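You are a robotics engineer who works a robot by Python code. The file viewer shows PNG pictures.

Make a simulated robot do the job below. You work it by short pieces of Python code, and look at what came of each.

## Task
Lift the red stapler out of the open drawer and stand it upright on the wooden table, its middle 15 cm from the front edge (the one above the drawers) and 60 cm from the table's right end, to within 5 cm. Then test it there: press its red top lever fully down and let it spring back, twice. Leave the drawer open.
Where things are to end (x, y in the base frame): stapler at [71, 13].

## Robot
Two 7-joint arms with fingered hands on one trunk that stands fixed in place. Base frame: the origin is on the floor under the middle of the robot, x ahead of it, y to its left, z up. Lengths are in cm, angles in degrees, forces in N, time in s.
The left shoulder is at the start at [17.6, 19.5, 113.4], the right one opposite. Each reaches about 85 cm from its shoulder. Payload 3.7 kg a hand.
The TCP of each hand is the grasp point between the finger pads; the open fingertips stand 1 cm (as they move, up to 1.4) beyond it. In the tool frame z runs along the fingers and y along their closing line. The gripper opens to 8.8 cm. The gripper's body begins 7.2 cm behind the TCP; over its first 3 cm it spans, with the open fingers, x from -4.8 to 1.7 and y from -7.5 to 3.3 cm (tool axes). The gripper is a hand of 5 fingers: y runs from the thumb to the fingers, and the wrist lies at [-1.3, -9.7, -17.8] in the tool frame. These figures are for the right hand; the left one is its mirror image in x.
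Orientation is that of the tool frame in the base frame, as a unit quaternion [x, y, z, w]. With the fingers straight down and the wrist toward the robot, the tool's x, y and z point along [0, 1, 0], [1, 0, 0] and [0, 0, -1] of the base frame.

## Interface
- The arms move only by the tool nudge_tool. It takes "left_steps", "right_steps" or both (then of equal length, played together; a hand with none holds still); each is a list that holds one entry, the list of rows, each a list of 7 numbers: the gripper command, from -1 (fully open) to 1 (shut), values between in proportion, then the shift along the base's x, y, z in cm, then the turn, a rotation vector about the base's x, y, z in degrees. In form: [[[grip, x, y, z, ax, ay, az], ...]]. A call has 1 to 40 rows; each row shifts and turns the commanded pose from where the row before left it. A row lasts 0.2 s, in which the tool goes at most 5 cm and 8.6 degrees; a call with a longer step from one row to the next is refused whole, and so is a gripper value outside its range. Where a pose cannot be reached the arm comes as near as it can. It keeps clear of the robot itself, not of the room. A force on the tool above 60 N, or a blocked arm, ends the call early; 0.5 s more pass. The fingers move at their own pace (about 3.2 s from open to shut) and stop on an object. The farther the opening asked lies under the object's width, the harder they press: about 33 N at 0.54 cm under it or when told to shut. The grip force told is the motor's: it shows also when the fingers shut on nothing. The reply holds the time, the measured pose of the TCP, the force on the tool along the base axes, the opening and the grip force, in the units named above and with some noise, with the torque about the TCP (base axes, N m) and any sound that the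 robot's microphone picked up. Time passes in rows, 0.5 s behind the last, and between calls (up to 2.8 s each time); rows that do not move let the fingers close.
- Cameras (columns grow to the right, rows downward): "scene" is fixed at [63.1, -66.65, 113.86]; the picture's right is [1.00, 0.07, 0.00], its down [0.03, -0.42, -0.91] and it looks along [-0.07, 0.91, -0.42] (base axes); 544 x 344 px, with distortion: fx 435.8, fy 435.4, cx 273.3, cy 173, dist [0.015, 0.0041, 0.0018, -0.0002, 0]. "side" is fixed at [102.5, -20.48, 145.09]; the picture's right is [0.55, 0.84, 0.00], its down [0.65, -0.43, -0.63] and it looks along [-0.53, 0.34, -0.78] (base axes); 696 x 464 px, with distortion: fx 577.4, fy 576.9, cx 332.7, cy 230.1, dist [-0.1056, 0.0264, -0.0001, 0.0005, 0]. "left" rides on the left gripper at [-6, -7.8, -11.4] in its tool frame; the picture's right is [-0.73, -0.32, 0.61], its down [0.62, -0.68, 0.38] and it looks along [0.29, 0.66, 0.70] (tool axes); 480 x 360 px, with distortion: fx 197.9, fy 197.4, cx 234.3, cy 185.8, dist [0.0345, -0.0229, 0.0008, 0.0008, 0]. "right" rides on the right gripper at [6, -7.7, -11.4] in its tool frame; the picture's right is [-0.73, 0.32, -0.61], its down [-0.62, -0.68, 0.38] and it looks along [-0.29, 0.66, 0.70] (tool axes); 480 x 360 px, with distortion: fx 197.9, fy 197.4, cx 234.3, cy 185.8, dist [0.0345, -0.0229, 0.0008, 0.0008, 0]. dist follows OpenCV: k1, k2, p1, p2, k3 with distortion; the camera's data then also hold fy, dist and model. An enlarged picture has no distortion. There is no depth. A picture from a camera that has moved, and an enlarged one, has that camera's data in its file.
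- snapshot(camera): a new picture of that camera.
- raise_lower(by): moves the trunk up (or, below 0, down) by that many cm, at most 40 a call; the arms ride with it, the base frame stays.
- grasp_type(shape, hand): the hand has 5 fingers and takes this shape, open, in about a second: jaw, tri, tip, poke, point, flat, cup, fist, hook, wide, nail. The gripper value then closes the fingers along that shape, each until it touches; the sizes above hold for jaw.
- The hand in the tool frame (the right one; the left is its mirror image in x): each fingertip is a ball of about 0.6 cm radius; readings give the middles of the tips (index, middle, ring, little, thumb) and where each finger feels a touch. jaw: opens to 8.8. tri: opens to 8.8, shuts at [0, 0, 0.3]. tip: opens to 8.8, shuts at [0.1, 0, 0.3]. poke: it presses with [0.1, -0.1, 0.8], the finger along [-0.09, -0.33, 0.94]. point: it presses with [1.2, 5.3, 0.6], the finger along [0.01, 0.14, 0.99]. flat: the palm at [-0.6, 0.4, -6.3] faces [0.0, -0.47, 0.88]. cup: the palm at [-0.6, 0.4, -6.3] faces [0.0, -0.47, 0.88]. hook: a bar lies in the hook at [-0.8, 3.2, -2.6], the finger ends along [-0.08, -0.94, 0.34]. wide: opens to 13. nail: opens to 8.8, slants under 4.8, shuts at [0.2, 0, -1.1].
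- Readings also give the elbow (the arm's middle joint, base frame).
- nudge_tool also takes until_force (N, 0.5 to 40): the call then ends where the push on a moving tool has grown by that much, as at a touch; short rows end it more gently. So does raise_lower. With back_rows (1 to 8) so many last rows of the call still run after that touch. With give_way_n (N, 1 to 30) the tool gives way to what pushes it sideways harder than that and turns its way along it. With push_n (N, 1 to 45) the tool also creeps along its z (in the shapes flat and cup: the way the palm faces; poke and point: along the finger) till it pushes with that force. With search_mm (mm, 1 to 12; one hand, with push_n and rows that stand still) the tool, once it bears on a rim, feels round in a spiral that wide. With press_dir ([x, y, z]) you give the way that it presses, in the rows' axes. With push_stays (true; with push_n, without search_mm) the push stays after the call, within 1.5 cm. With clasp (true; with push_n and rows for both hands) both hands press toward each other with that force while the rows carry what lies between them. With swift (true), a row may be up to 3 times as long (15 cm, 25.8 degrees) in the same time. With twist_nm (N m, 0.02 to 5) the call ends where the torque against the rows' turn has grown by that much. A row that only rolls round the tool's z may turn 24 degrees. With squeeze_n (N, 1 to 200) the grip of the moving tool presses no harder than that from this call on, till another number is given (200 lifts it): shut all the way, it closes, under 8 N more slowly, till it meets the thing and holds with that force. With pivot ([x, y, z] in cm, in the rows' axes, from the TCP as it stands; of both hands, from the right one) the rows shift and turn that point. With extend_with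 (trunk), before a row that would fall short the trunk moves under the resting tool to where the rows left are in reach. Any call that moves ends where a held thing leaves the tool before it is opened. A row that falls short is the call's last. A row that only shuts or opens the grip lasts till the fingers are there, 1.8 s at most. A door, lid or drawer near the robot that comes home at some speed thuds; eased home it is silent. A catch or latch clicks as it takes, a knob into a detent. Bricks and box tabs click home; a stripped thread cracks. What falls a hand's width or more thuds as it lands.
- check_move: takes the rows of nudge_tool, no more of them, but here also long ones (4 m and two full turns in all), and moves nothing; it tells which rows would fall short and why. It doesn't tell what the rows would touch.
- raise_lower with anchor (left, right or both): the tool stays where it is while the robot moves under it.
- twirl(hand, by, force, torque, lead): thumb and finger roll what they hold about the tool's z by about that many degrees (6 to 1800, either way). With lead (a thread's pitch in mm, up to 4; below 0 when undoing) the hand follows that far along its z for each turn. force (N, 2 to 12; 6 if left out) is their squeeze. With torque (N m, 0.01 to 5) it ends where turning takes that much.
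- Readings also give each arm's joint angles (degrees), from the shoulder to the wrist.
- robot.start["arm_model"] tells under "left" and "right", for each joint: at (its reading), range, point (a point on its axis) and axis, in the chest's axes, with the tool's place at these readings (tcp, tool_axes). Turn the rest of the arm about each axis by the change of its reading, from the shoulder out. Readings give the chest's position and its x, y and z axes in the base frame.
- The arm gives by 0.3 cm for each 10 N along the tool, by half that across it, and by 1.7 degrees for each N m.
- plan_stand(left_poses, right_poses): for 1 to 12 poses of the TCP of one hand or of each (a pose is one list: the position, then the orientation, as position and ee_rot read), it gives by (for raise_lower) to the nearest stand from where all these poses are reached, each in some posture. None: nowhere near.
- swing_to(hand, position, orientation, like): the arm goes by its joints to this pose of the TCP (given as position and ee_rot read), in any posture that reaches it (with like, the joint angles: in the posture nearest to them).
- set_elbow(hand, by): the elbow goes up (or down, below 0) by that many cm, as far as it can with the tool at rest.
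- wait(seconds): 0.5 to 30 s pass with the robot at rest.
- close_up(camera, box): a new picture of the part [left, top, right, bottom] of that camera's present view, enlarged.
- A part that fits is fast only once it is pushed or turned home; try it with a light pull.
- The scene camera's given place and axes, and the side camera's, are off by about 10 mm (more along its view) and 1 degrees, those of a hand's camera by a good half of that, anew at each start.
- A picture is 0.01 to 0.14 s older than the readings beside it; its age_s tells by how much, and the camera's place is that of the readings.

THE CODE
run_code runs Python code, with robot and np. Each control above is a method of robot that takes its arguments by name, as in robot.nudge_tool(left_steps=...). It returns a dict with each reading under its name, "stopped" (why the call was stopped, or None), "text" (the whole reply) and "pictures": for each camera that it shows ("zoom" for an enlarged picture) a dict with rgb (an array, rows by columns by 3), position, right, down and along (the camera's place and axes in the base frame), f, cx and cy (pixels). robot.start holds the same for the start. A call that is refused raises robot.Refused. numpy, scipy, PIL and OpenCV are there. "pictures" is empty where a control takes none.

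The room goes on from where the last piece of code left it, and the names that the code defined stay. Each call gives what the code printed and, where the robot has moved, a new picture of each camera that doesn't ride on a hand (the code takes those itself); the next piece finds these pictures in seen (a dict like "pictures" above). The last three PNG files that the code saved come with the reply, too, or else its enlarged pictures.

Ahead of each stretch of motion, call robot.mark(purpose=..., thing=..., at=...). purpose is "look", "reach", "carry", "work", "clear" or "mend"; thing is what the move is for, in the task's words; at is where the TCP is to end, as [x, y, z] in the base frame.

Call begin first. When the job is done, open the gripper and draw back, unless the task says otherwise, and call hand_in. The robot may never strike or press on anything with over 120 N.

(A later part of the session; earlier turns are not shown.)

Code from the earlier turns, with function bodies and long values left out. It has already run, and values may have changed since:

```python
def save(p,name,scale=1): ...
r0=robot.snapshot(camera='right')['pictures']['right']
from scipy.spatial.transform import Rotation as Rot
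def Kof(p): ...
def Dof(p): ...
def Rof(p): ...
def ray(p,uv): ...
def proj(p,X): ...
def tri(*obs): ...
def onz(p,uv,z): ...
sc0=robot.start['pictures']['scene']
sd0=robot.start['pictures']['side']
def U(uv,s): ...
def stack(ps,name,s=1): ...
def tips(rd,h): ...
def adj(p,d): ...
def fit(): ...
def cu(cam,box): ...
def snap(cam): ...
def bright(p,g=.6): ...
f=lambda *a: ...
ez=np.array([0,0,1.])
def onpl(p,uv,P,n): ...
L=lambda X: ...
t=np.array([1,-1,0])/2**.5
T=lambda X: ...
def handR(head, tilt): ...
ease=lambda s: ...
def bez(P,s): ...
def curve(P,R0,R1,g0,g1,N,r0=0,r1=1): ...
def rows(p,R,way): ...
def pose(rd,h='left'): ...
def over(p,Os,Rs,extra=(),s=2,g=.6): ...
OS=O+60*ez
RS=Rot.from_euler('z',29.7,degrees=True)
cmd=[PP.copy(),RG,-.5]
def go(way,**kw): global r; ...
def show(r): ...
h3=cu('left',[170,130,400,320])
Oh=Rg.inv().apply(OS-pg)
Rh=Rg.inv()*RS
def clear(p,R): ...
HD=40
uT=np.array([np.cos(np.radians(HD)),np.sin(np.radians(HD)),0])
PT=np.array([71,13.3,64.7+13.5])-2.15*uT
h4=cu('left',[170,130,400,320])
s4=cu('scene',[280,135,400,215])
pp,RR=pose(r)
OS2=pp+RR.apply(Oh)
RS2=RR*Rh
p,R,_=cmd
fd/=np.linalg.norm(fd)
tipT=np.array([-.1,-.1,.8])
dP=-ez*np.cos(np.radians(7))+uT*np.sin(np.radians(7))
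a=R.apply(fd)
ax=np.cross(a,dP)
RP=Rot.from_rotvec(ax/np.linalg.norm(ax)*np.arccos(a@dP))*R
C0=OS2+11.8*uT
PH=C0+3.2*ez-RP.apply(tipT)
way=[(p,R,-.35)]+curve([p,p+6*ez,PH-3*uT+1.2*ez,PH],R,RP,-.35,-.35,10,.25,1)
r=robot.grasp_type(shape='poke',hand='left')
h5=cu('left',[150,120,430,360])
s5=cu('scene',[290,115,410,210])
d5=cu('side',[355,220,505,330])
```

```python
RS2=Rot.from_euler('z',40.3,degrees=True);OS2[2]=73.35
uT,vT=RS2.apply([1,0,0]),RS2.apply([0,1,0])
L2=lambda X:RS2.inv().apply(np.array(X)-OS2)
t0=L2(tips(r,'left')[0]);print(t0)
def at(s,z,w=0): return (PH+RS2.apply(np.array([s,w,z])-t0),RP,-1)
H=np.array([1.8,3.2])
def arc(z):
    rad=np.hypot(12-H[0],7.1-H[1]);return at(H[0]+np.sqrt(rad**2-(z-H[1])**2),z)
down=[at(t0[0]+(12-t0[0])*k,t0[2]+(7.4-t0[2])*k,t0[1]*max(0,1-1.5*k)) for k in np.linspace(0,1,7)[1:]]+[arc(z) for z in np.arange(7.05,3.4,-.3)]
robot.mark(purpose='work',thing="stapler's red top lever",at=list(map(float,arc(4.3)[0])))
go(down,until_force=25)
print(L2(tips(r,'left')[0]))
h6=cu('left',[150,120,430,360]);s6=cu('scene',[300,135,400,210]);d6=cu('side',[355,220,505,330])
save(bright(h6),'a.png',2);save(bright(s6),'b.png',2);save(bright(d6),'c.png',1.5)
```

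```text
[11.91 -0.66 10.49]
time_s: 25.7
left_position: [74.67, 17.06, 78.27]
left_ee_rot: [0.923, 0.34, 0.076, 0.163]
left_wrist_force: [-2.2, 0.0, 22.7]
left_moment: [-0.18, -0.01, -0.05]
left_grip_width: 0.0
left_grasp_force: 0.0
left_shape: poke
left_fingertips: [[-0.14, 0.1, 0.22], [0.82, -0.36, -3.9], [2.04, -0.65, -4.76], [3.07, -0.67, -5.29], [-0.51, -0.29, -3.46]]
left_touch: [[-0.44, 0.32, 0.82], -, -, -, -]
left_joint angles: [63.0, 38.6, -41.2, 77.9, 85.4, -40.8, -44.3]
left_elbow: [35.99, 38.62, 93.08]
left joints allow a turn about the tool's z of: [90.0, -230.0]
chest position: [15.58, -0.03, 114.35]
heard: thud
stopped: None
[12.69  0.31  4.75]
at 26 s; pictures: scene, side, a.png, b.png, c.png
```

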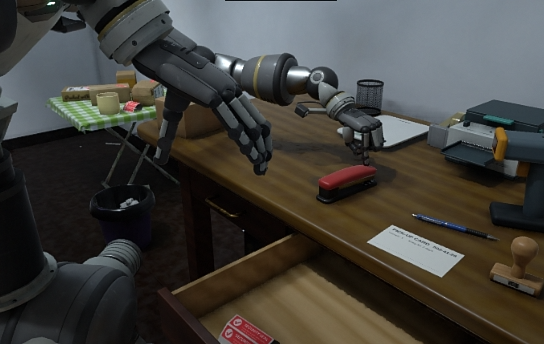

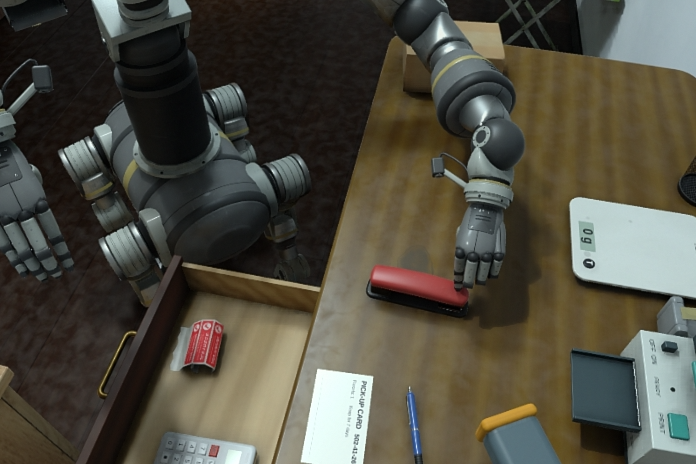

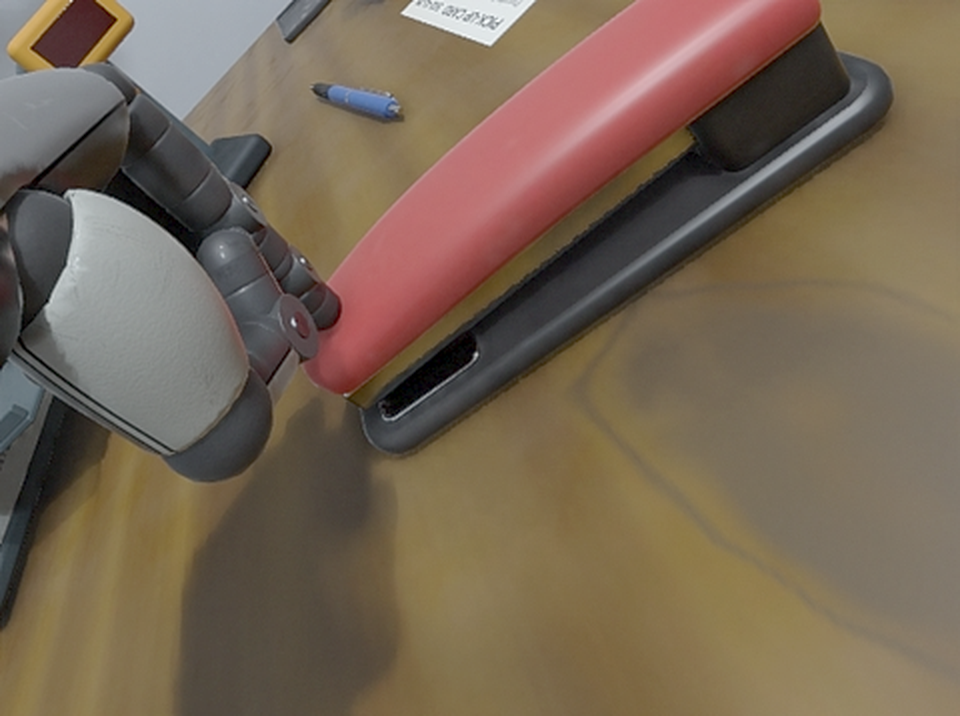

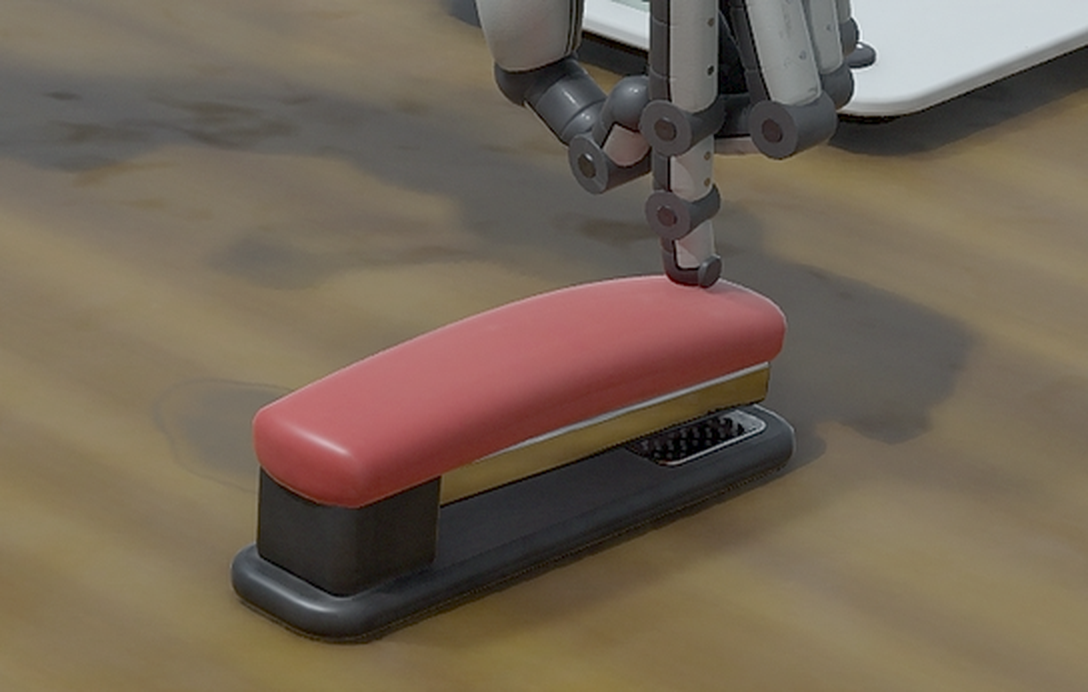

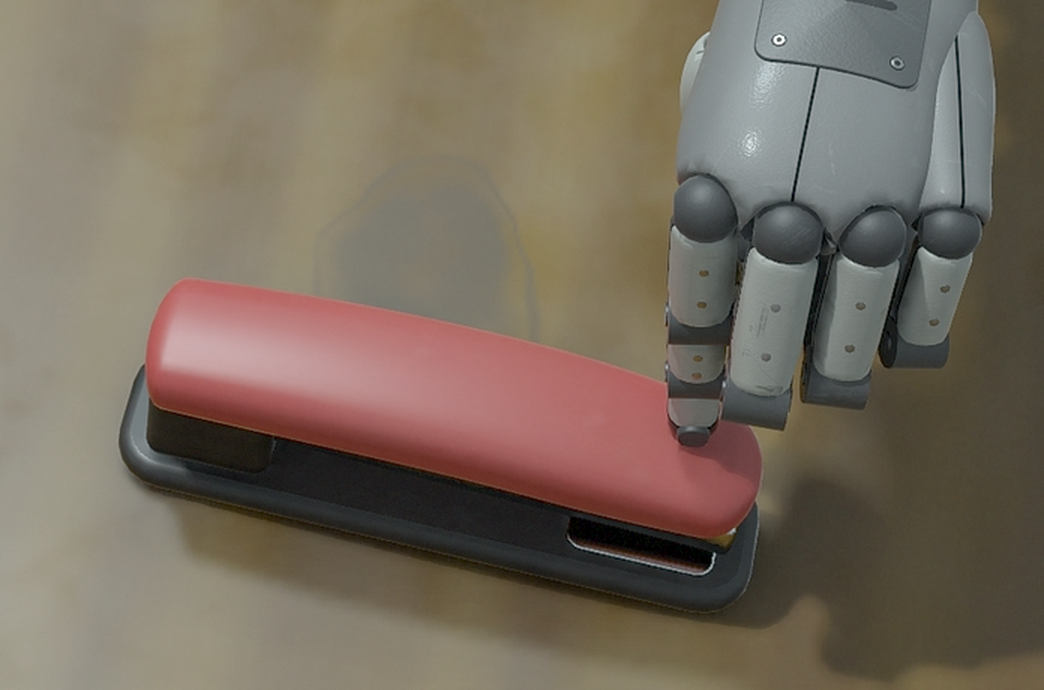

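```python
n1=cu('scene',[335,150,395,195])
p,R,_=cmd
go([(p-ez*d,R,-1) for d in (.2,.4,.6,.6,.6)],until_force=13)
print(L2(tips(r,'left')[0]))
n2=cu('scene',[335,150,395,195]);stack([bright(n1),bright(n2)],'a.png',1.7)
sA=snap('scene');sB=snap('side')
df=lambda a,b:dict(rgb=np.clip(np.abs(a['rgb'].astype(int)-b['rgb'])*3,0,255).astype(np.uint8))
stack([df(sA,sc0),df(sB,sd0)],'b.png',1.4)
stack([r0,snap('right')],'c.png',1.8)
```

```text
time_s: 26.9
left_position: [74.7, 17.06, 78.25]
left_ee_rot: [0.922, 0.341, 0.079, 0.166]
left_wrist_force: [-2.0, 0.9, 28.8]
left_mean force: [-2.17, 0.49, 28.47]
left_moment: [-0.17, 0.0, 0.01]
left_grip_width: 0.0
left_grasp_force: 0.0
left_shape: poke
left_fingertips: [[-0.13, -0.12, 0.19], [0.82, -0.36, -3.9], [2.04, -0.65, -4.76], [3.07, -0.67, -5.29], [-0.51, -0.29, -3.46]]
left_touch: [[-0.37, 0.3, 0.8], -, -, -, -]
left_joint angles: [62.9, 38.5, -41.0, 77.8, 85.7, -40.6, -44.8]
left_elbow: [36.36, 38.59, 93.06]
left joints allow a turn about the tool's z of: [90.0, -220.0]
chest position: [15.53, -0.04, 114.35]
stopped: None
[12.72  0.5   4.68]
at 27 s; pictures: scene, side, a.png, b.png, c.png
```

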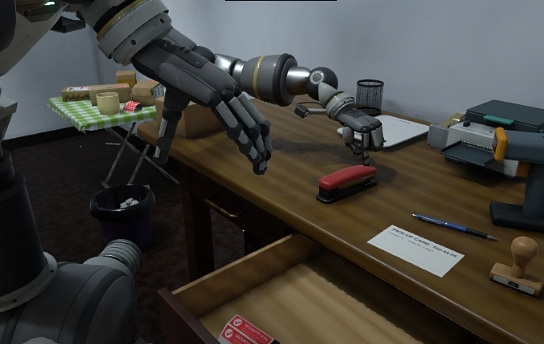

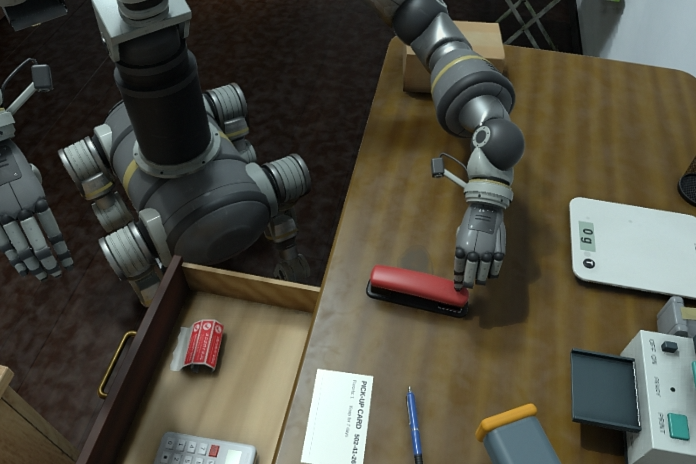

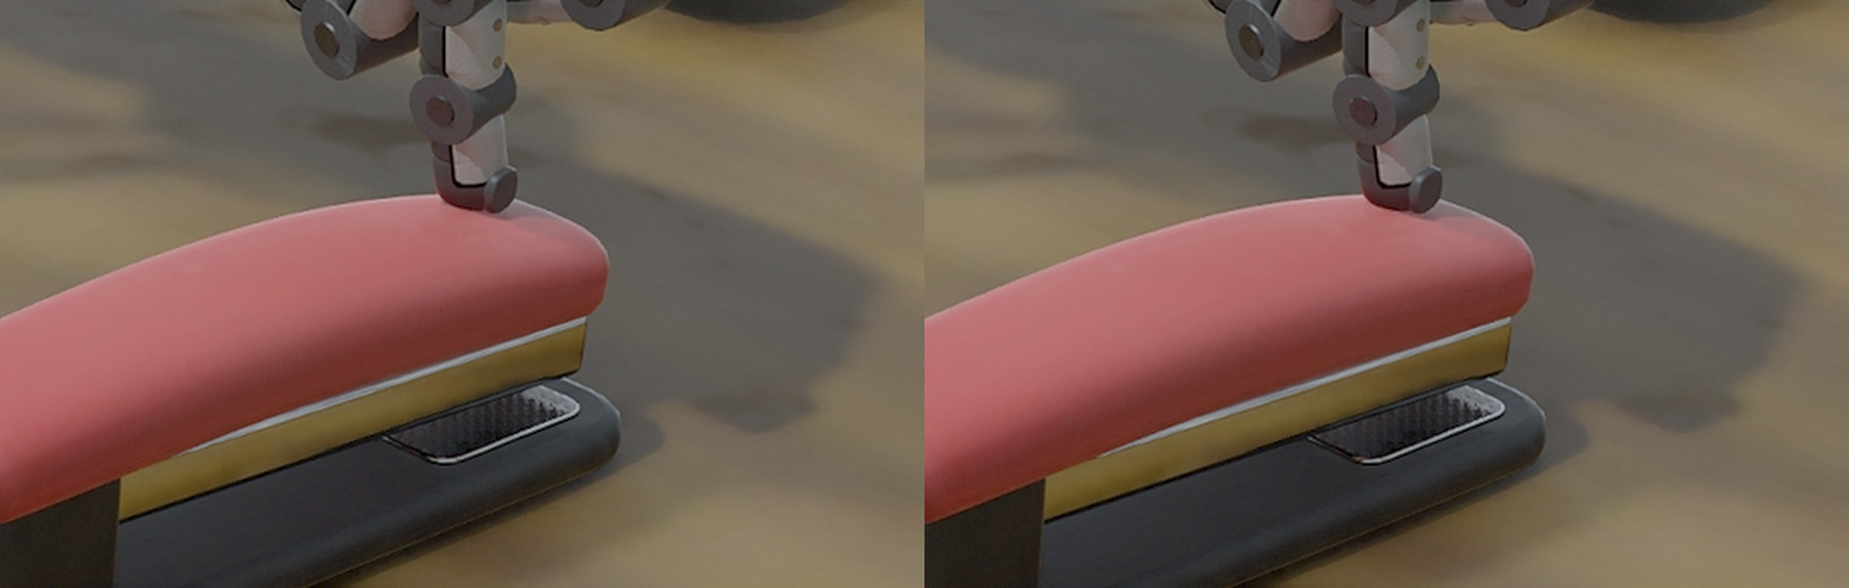

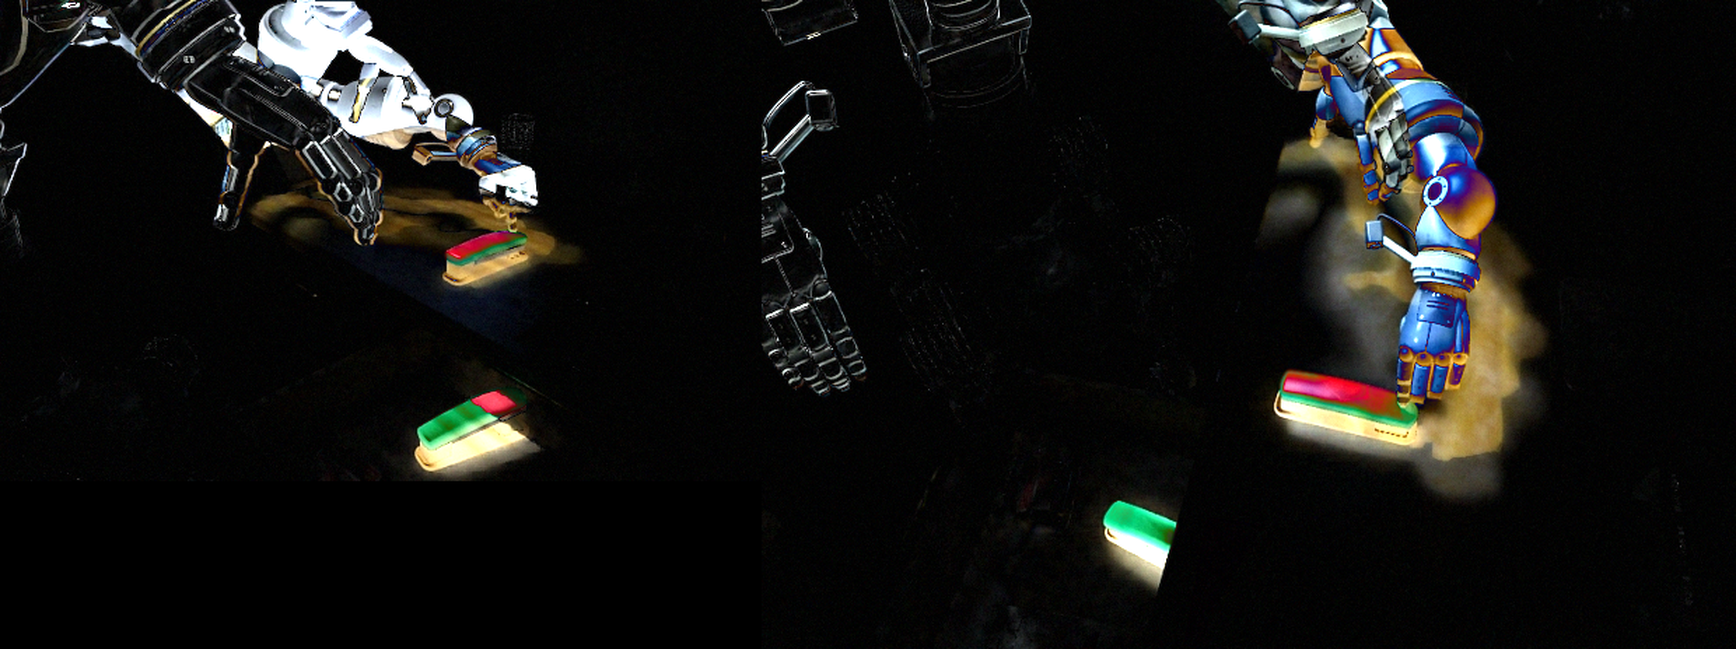

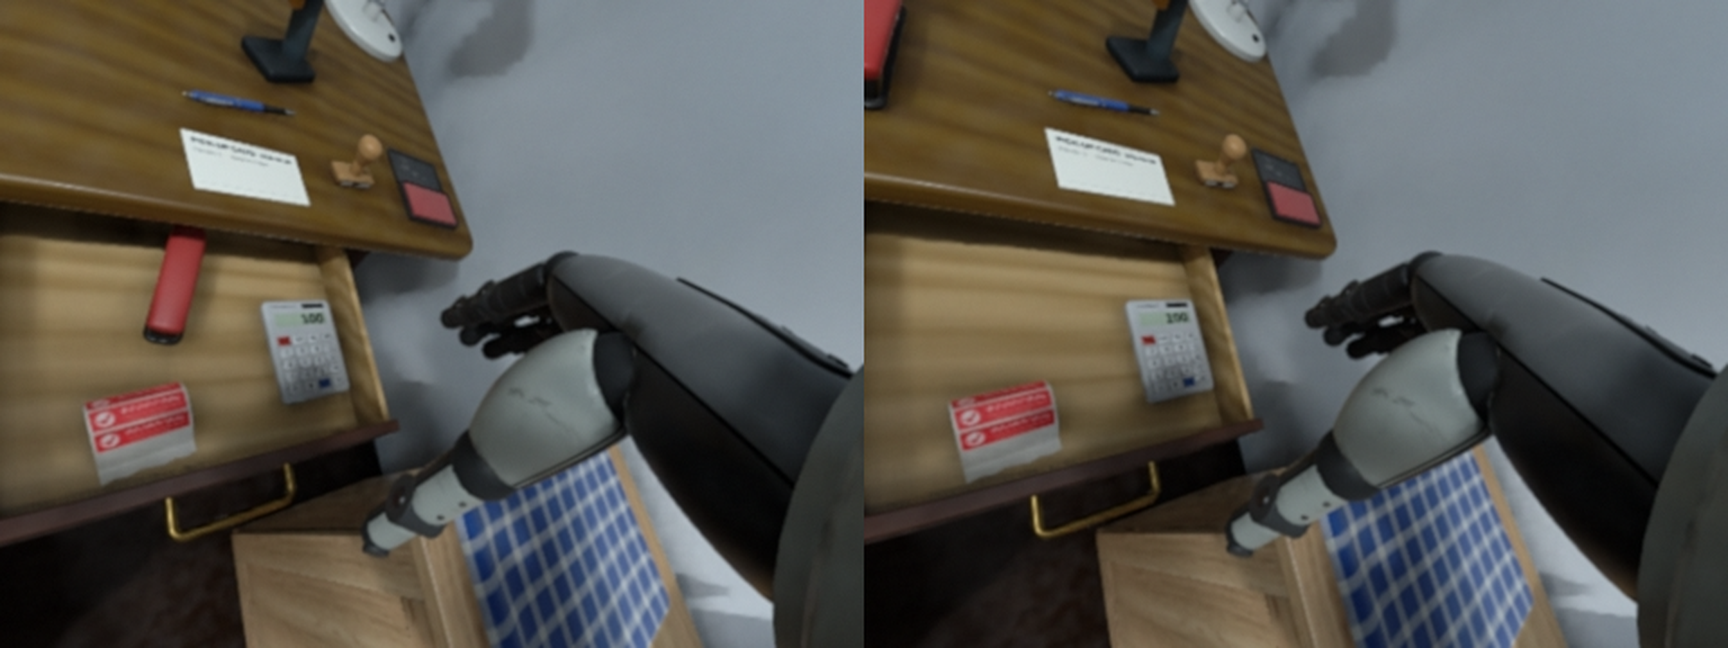

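```python
for nm,p_,a,b,s in [('down',s6,(442,503),(767,400),2),('rest',s5,(464,533),(725,394),2)]:
    A_,B_=[L2(onpl(p_,U(x,s),OS2-1.2*vT,vT)) for x in(a,b)];print(nm,A_,B_,np.degrees(np.arctan2(B_[2]-A_[2],B_[0]-A_[0])))
robot.mark(purpose='work',thing="stapler's red top lever",at=list(map(float,at(12,8.3)[0])))
go([arc(3.4),arc(4.3),arc(5.4),arc(6.5),at(12,7.5),at(12,8.1,-.1),at(12,8.3,-.15)])
print(L2(tips(r,'left')[0]))
s7=cu('scene',[290,115,410,210]);stack([bright(s5),bright(s7)],'a.png',1.7)
```

```text
down [ 3.73 -1.2   2.22] [13.62 -1.2   1.85] -2.1632905798496784
rest [ 3.71 -1.2   2.52] [13.52 -1.2   3.95] 8.302323738419792
time_s: 29.1
left_position: [74.18, 16.68, 81.78]
left_ee_rot: [0.925, 0.34, 0.074, 0.154]
left_wrist_force: [0.9, 0.2, -0.6]
left_moment: [0.01, 0.0, 0.01]
left_grip_width: 0.0
left_grasp_force: 0.0
left_shape: poke
left_fingertips: [[-0.23, -0.07, 0.31], [0.82, -0.36, -3.9], [2.04, -0.65, -4.76], [3.07, -0.67, -5.29], [-0.51, -0.29, -3.46]]
left_joint angles: [65.6, 41.7, -42.9, 84.7, 81.5, -42.9, -34.8]
left_elbow: [36.18, 40.26, 94.81]
left joints allow a turn about the tool's z of: [140.0, -240.0]
chest position: [15.98, 0.07, 114.11]
stopped: None
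[11.98  0.47  8.11]
at 29 s; pictures: scene, side, a.png
```

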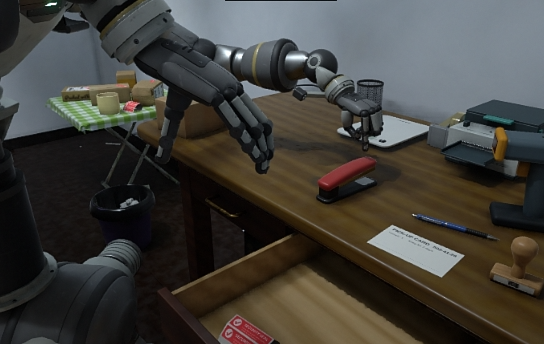

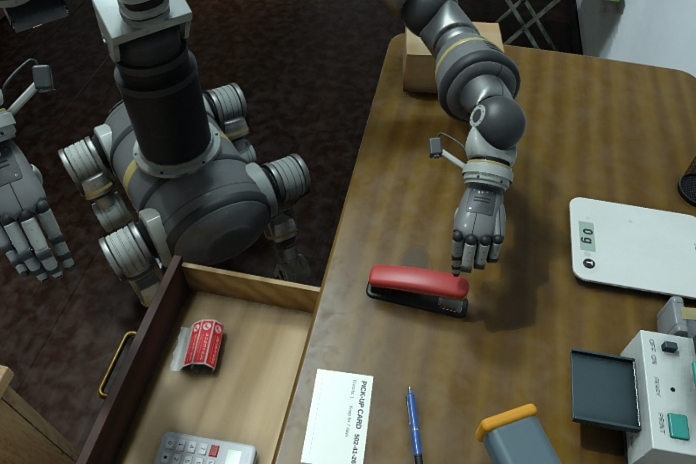

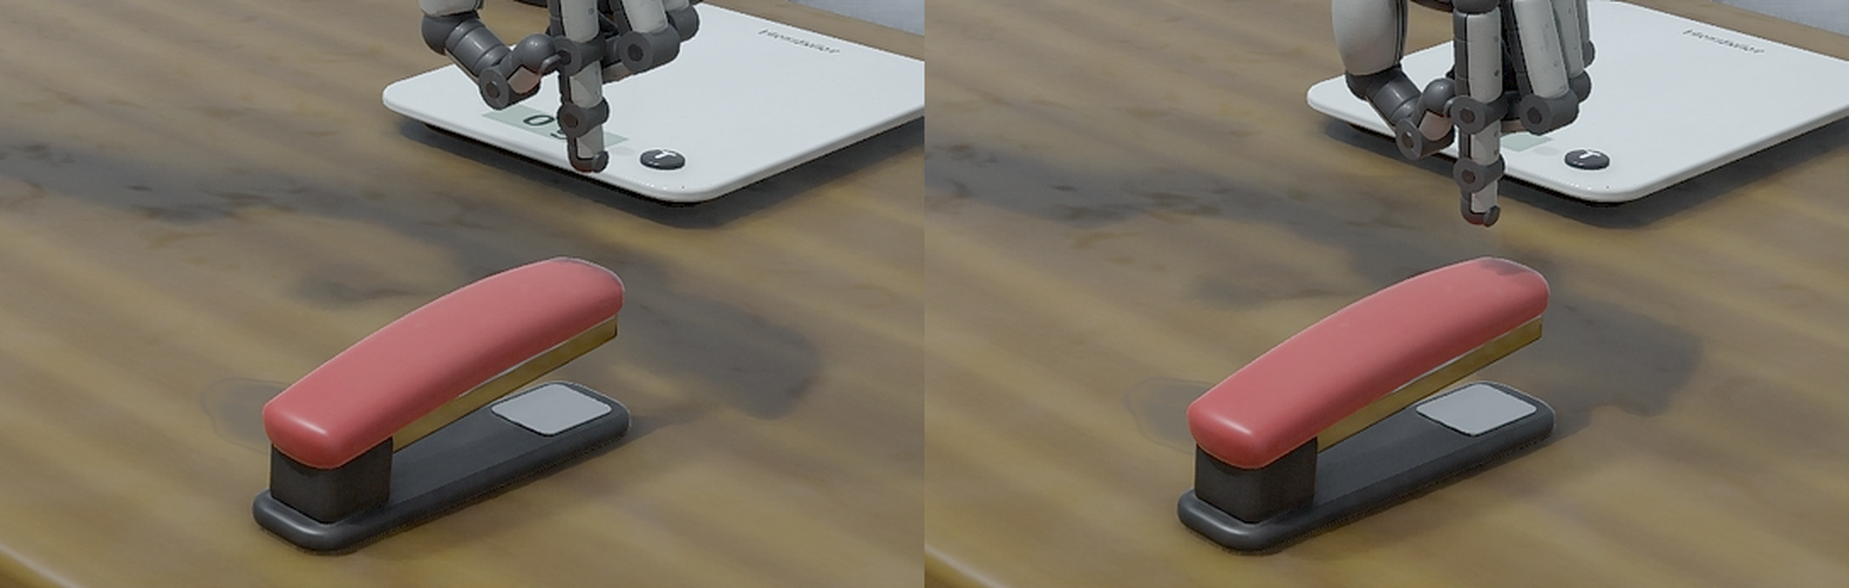

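```python
def arcw(z,w=-.45):
    p,R,g=arc(z);return (p+w*vT,R,g)
robot.mark(purpose='work',thing="stapler's red top lever",at=list(map(float,arcw(4.7)[0])))
go([at(12,7.9,-.3),at(12,7.45,-.45)]+[arcw(z) for z in (7,6.55,6.1,5.65,5.25,4.9,4.6,4.3,4,3.7,3.4,3.15)],until_force=28)
print(L2(tips(r,'left')[0]))
n3=cu('scene',[335,150,395,195]);stack([bright(n2),bright(n3)],'a.png',1.7)
```

```text
time_s: 32.4
left_position: [74.96, 16.86, 78.22]
left_ee_rot: [0.922, 0.341, 0.079, 0.165]
left_wrist_force: [-2.2, 1.1, 26.9]
left_moment: [-0.22, -0.04, -0.04]
left_grip_width: 0.0
left_grasp_force: 0.1
left_shape: poke
left_fingertips: [[-0.18, 0.11, 0.28], [0.82, -0.36, -3.9], [2.04, -0.65, -4.76], [3.07, -0.67, -5.29], [-0.51, -0.29, -3.46]]
left_touch: [[-0.37, 0.34, 0.83], -, -, -, -]
left_joint angles: [63.5, 38.1, -41.8, 77.3, 85.6, -40.3, -44.6]
left_elbow: [36.37, 38.24, 93.07]
left joints allow a turn about the tool's z of: [90.0, -220.0]
chest position: [15.56, -0.06, 114.14]
heard: thud
stopped: None
[12.74 -0.06  4.64]
at 32 s; pictures: scene, side, a.png
```

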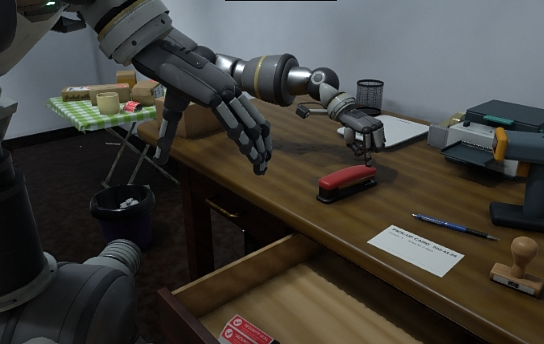

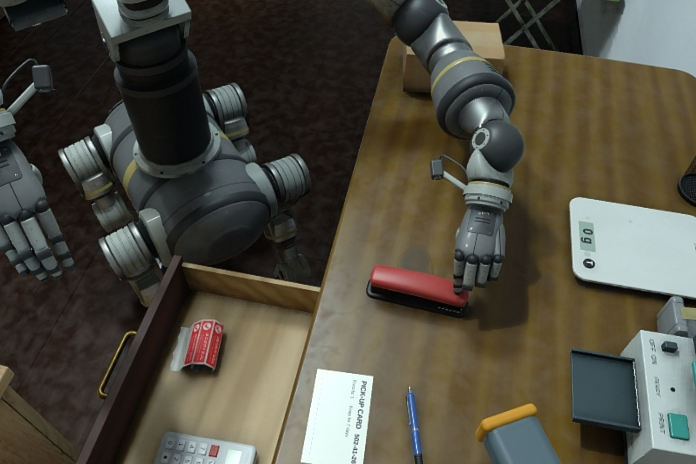

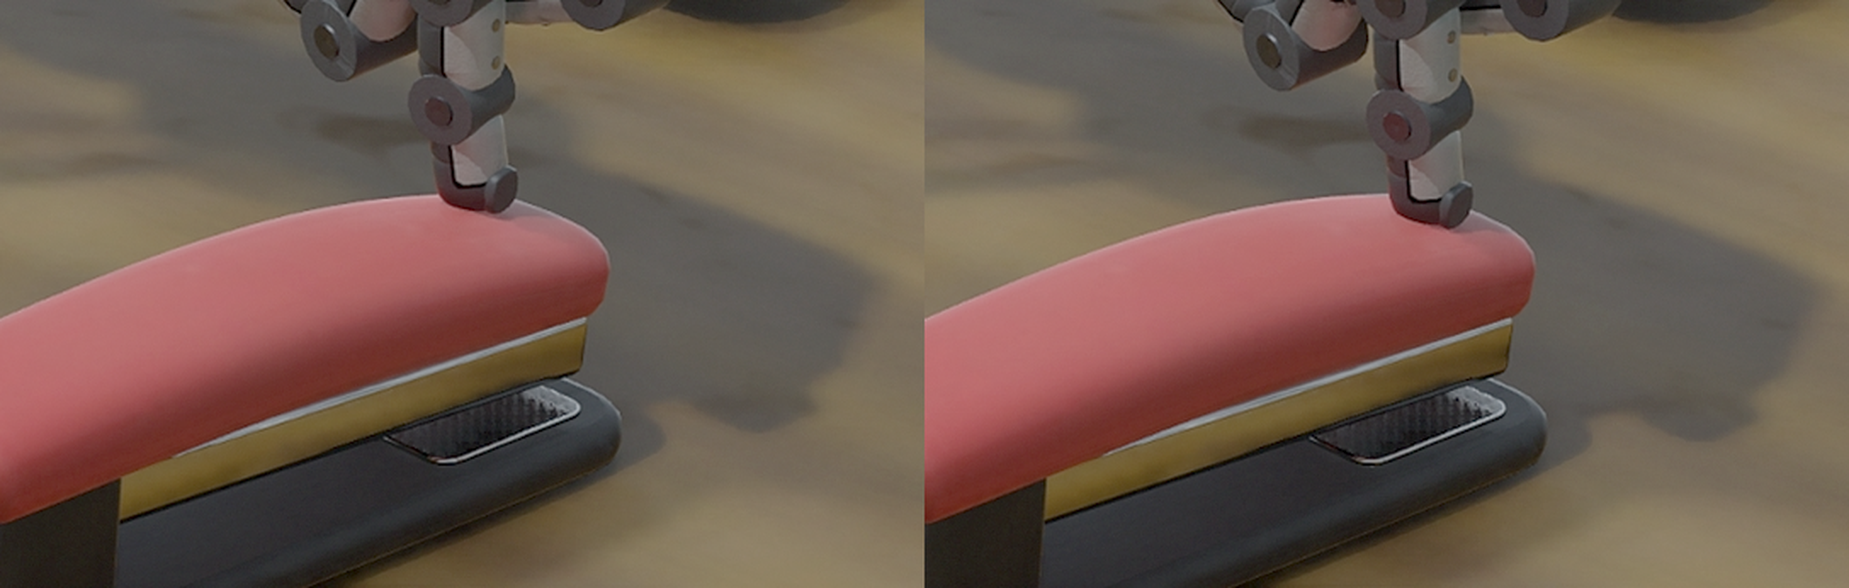

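```python
pa=at(12,7.6,-.45)[0];PE=np.array([64,19,94.])
way=[arcw(3.6),arcw(4.4),arcw(5.4),arcw(6.5),at(12,7.6,-.45)]
for i in range(1,9):
    s=i/8;s=.6*s+1.8*s*s-1.4*s**3
    way.append((bez([pa,pa+8*ez,PE],s),RP,-1))
robot.mark(purpose='clear',thing='red stapler',at=list(map(float,PE)))
go(way)
r=robot.grasp_type(shape='jaw',hand='left');show(r)
s8=cu('scene',[290,115,410,210]);d8=cu('side',[355,220,505,330])
stack([over(s8,OS2,RS2,s=1.6),over(d8,OS2,RS2,s=1.2)],'a.png')
stack([df(snap('scene'),sc0),df(snap('side'),sd0)],'b.png',1.4)
stack([r0,snap('right')],'c.png',1.5)
mid=OS2+7.45*uT;print('middle',mid,'from front edge',T(mid)[0],'from right end',np.array([106.12,-34.82,0])@t-T(mid)[1])
```

```text
time_s: 35.9
left_position: [63.84, 18.89, 93.91]
left_ee_rot: [0.925, 0.34, 0.072, 0.153]
left_wrist_force: [0.7, -0.9, 0.0]
left_moment: [-0.04, -0.02, -0.02]
left_grip_width: 0.0
left_grasp_force: 0.0
left_shape: poke
left_fingertips: [[-0.16, -0.06, 0.13], [0.82, -0.36, -3.9], [2.04, -0.65, -4.76], [3.07, -0.67, -5.29], [-0.51, -0.29, -3.46]]
left_joint angles: [62.3, 62.3, -35.4, 115.7, 81.0, -47.6, -12.6]
left_elbow: [30.08, 47.98, 101.34]
left joints allow a turn about the tool's z of: [170.0, -160.0]
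chest position: [15.97, 0.0, 114.24]
stopped: None
time_s: 36.8
left_position: [63.84, 18.9, 93.92]
left_ee_rot: [0.925, 0.34, 0.072, 0.153]
left_wrist_force: [-0.2, -0.2, -0.4]
left_moment: [-0.05, 0.02, -0.01]
left_grip_width: 7.82
left_grasp_force: 0.0
left_shape: jaw
left_fingertips: [[-0.41, 4.74, 0.32], [0.97, 4.33, 0.36], [2.42, 4.3, 0.16], [3.64, 3.87, -1.17], [-0.02, -4.84, 0.23]]
left_joint angles: [62.4, 62.3, -35.4, 115.7, 81.1, -47.6, -12.6]
left_elbow: [30.08, 47.98, 101.34]
chest position: [15.97, 0.0, 114.24]
stopped: None
middle [70.89 13.22 73.35] from front edge 14.288774311994054 from right end 58.884116099789516
at 37 s; pictures: scene, side, a.png, b.png, c.png
```

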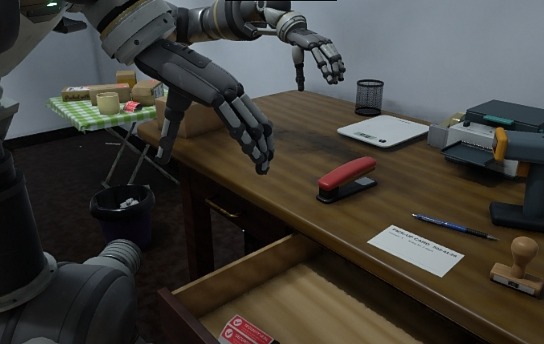

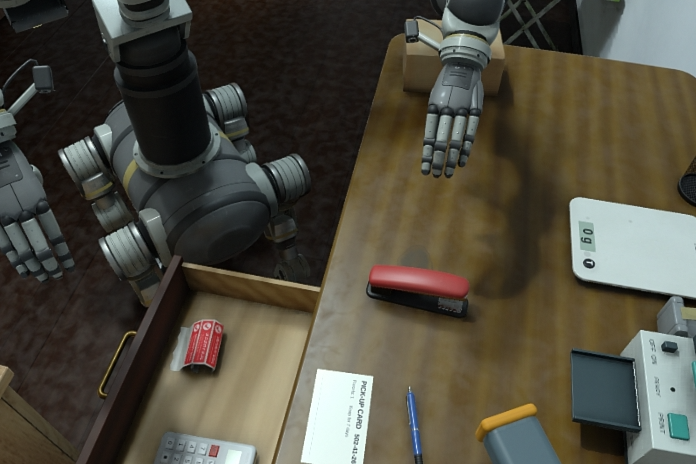

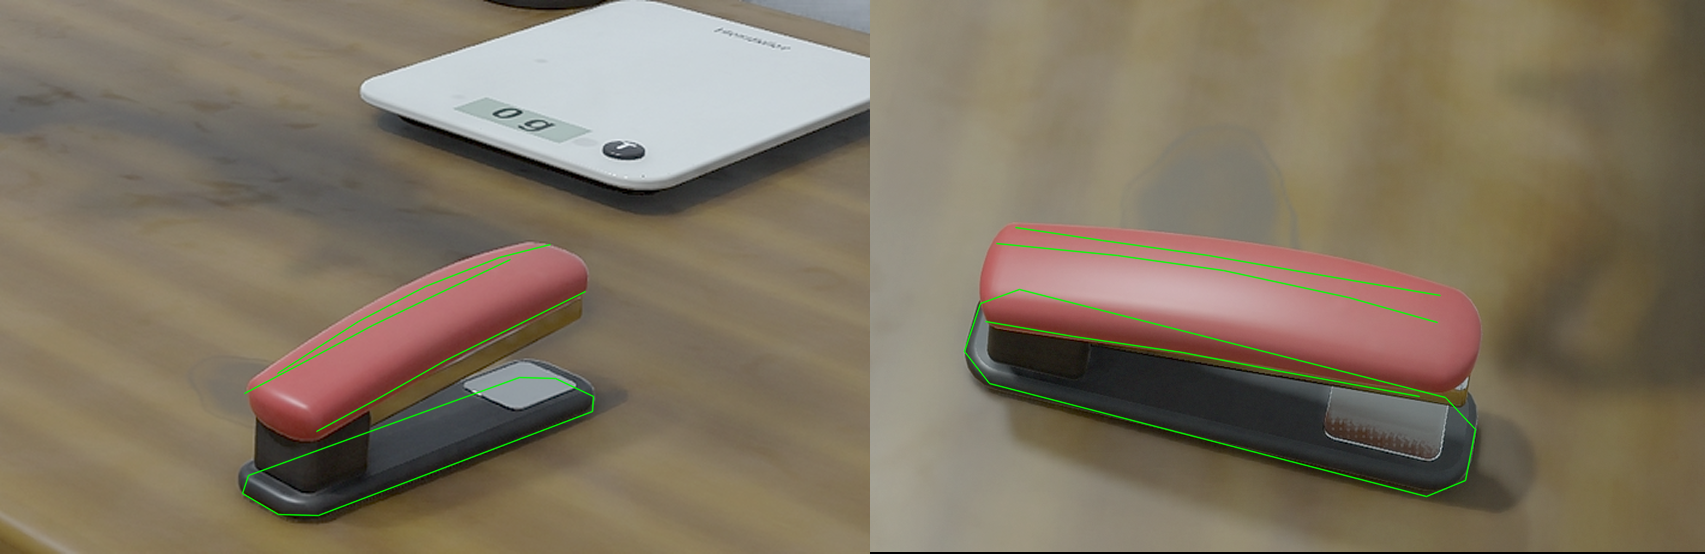

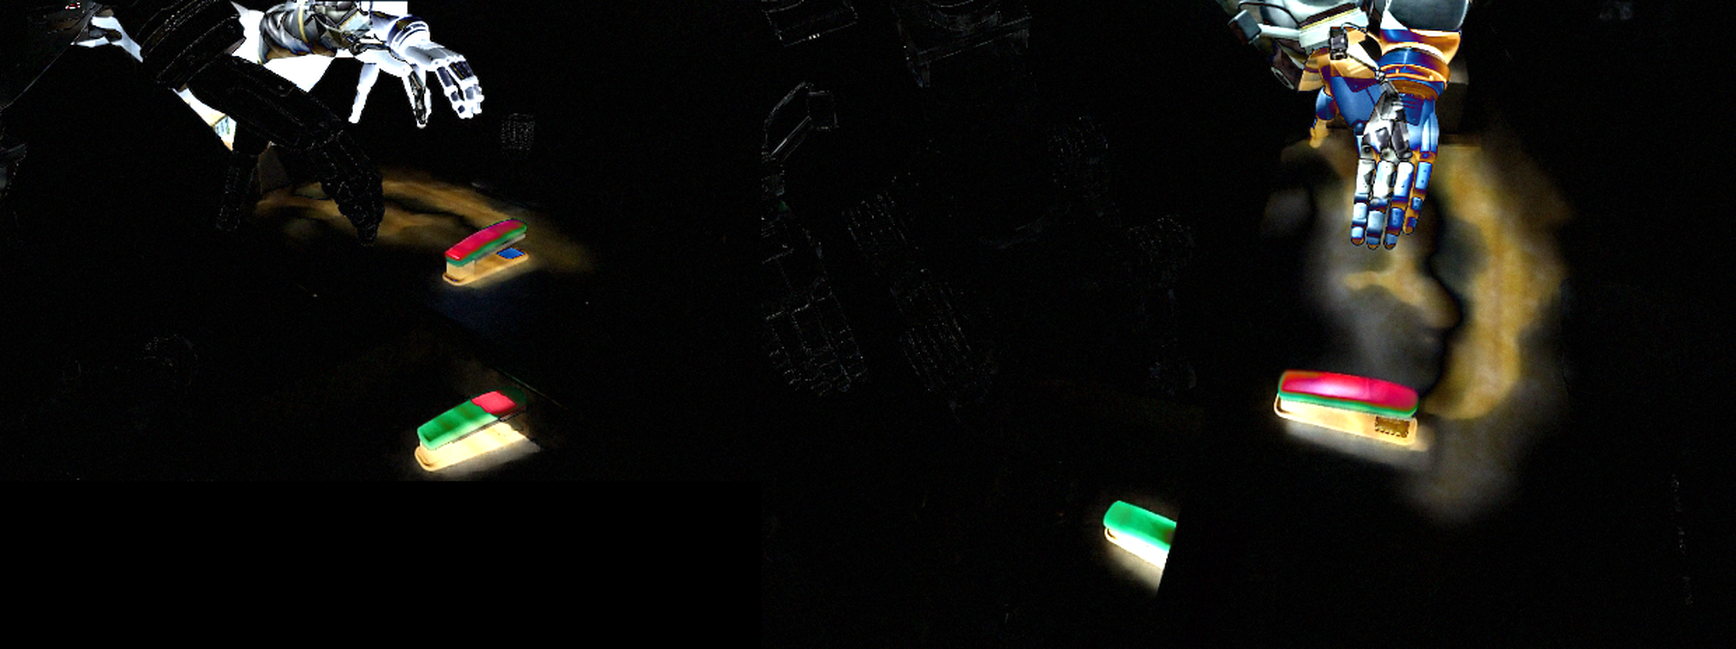

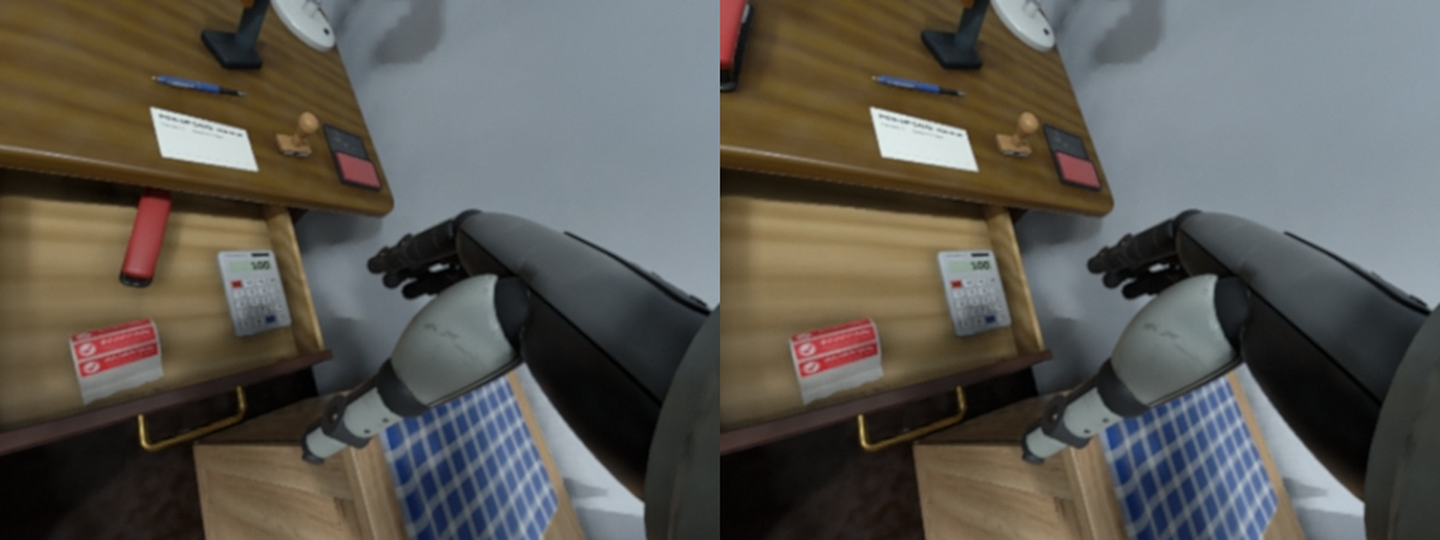

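Request:
hand_in()

```text
Handed in.
```

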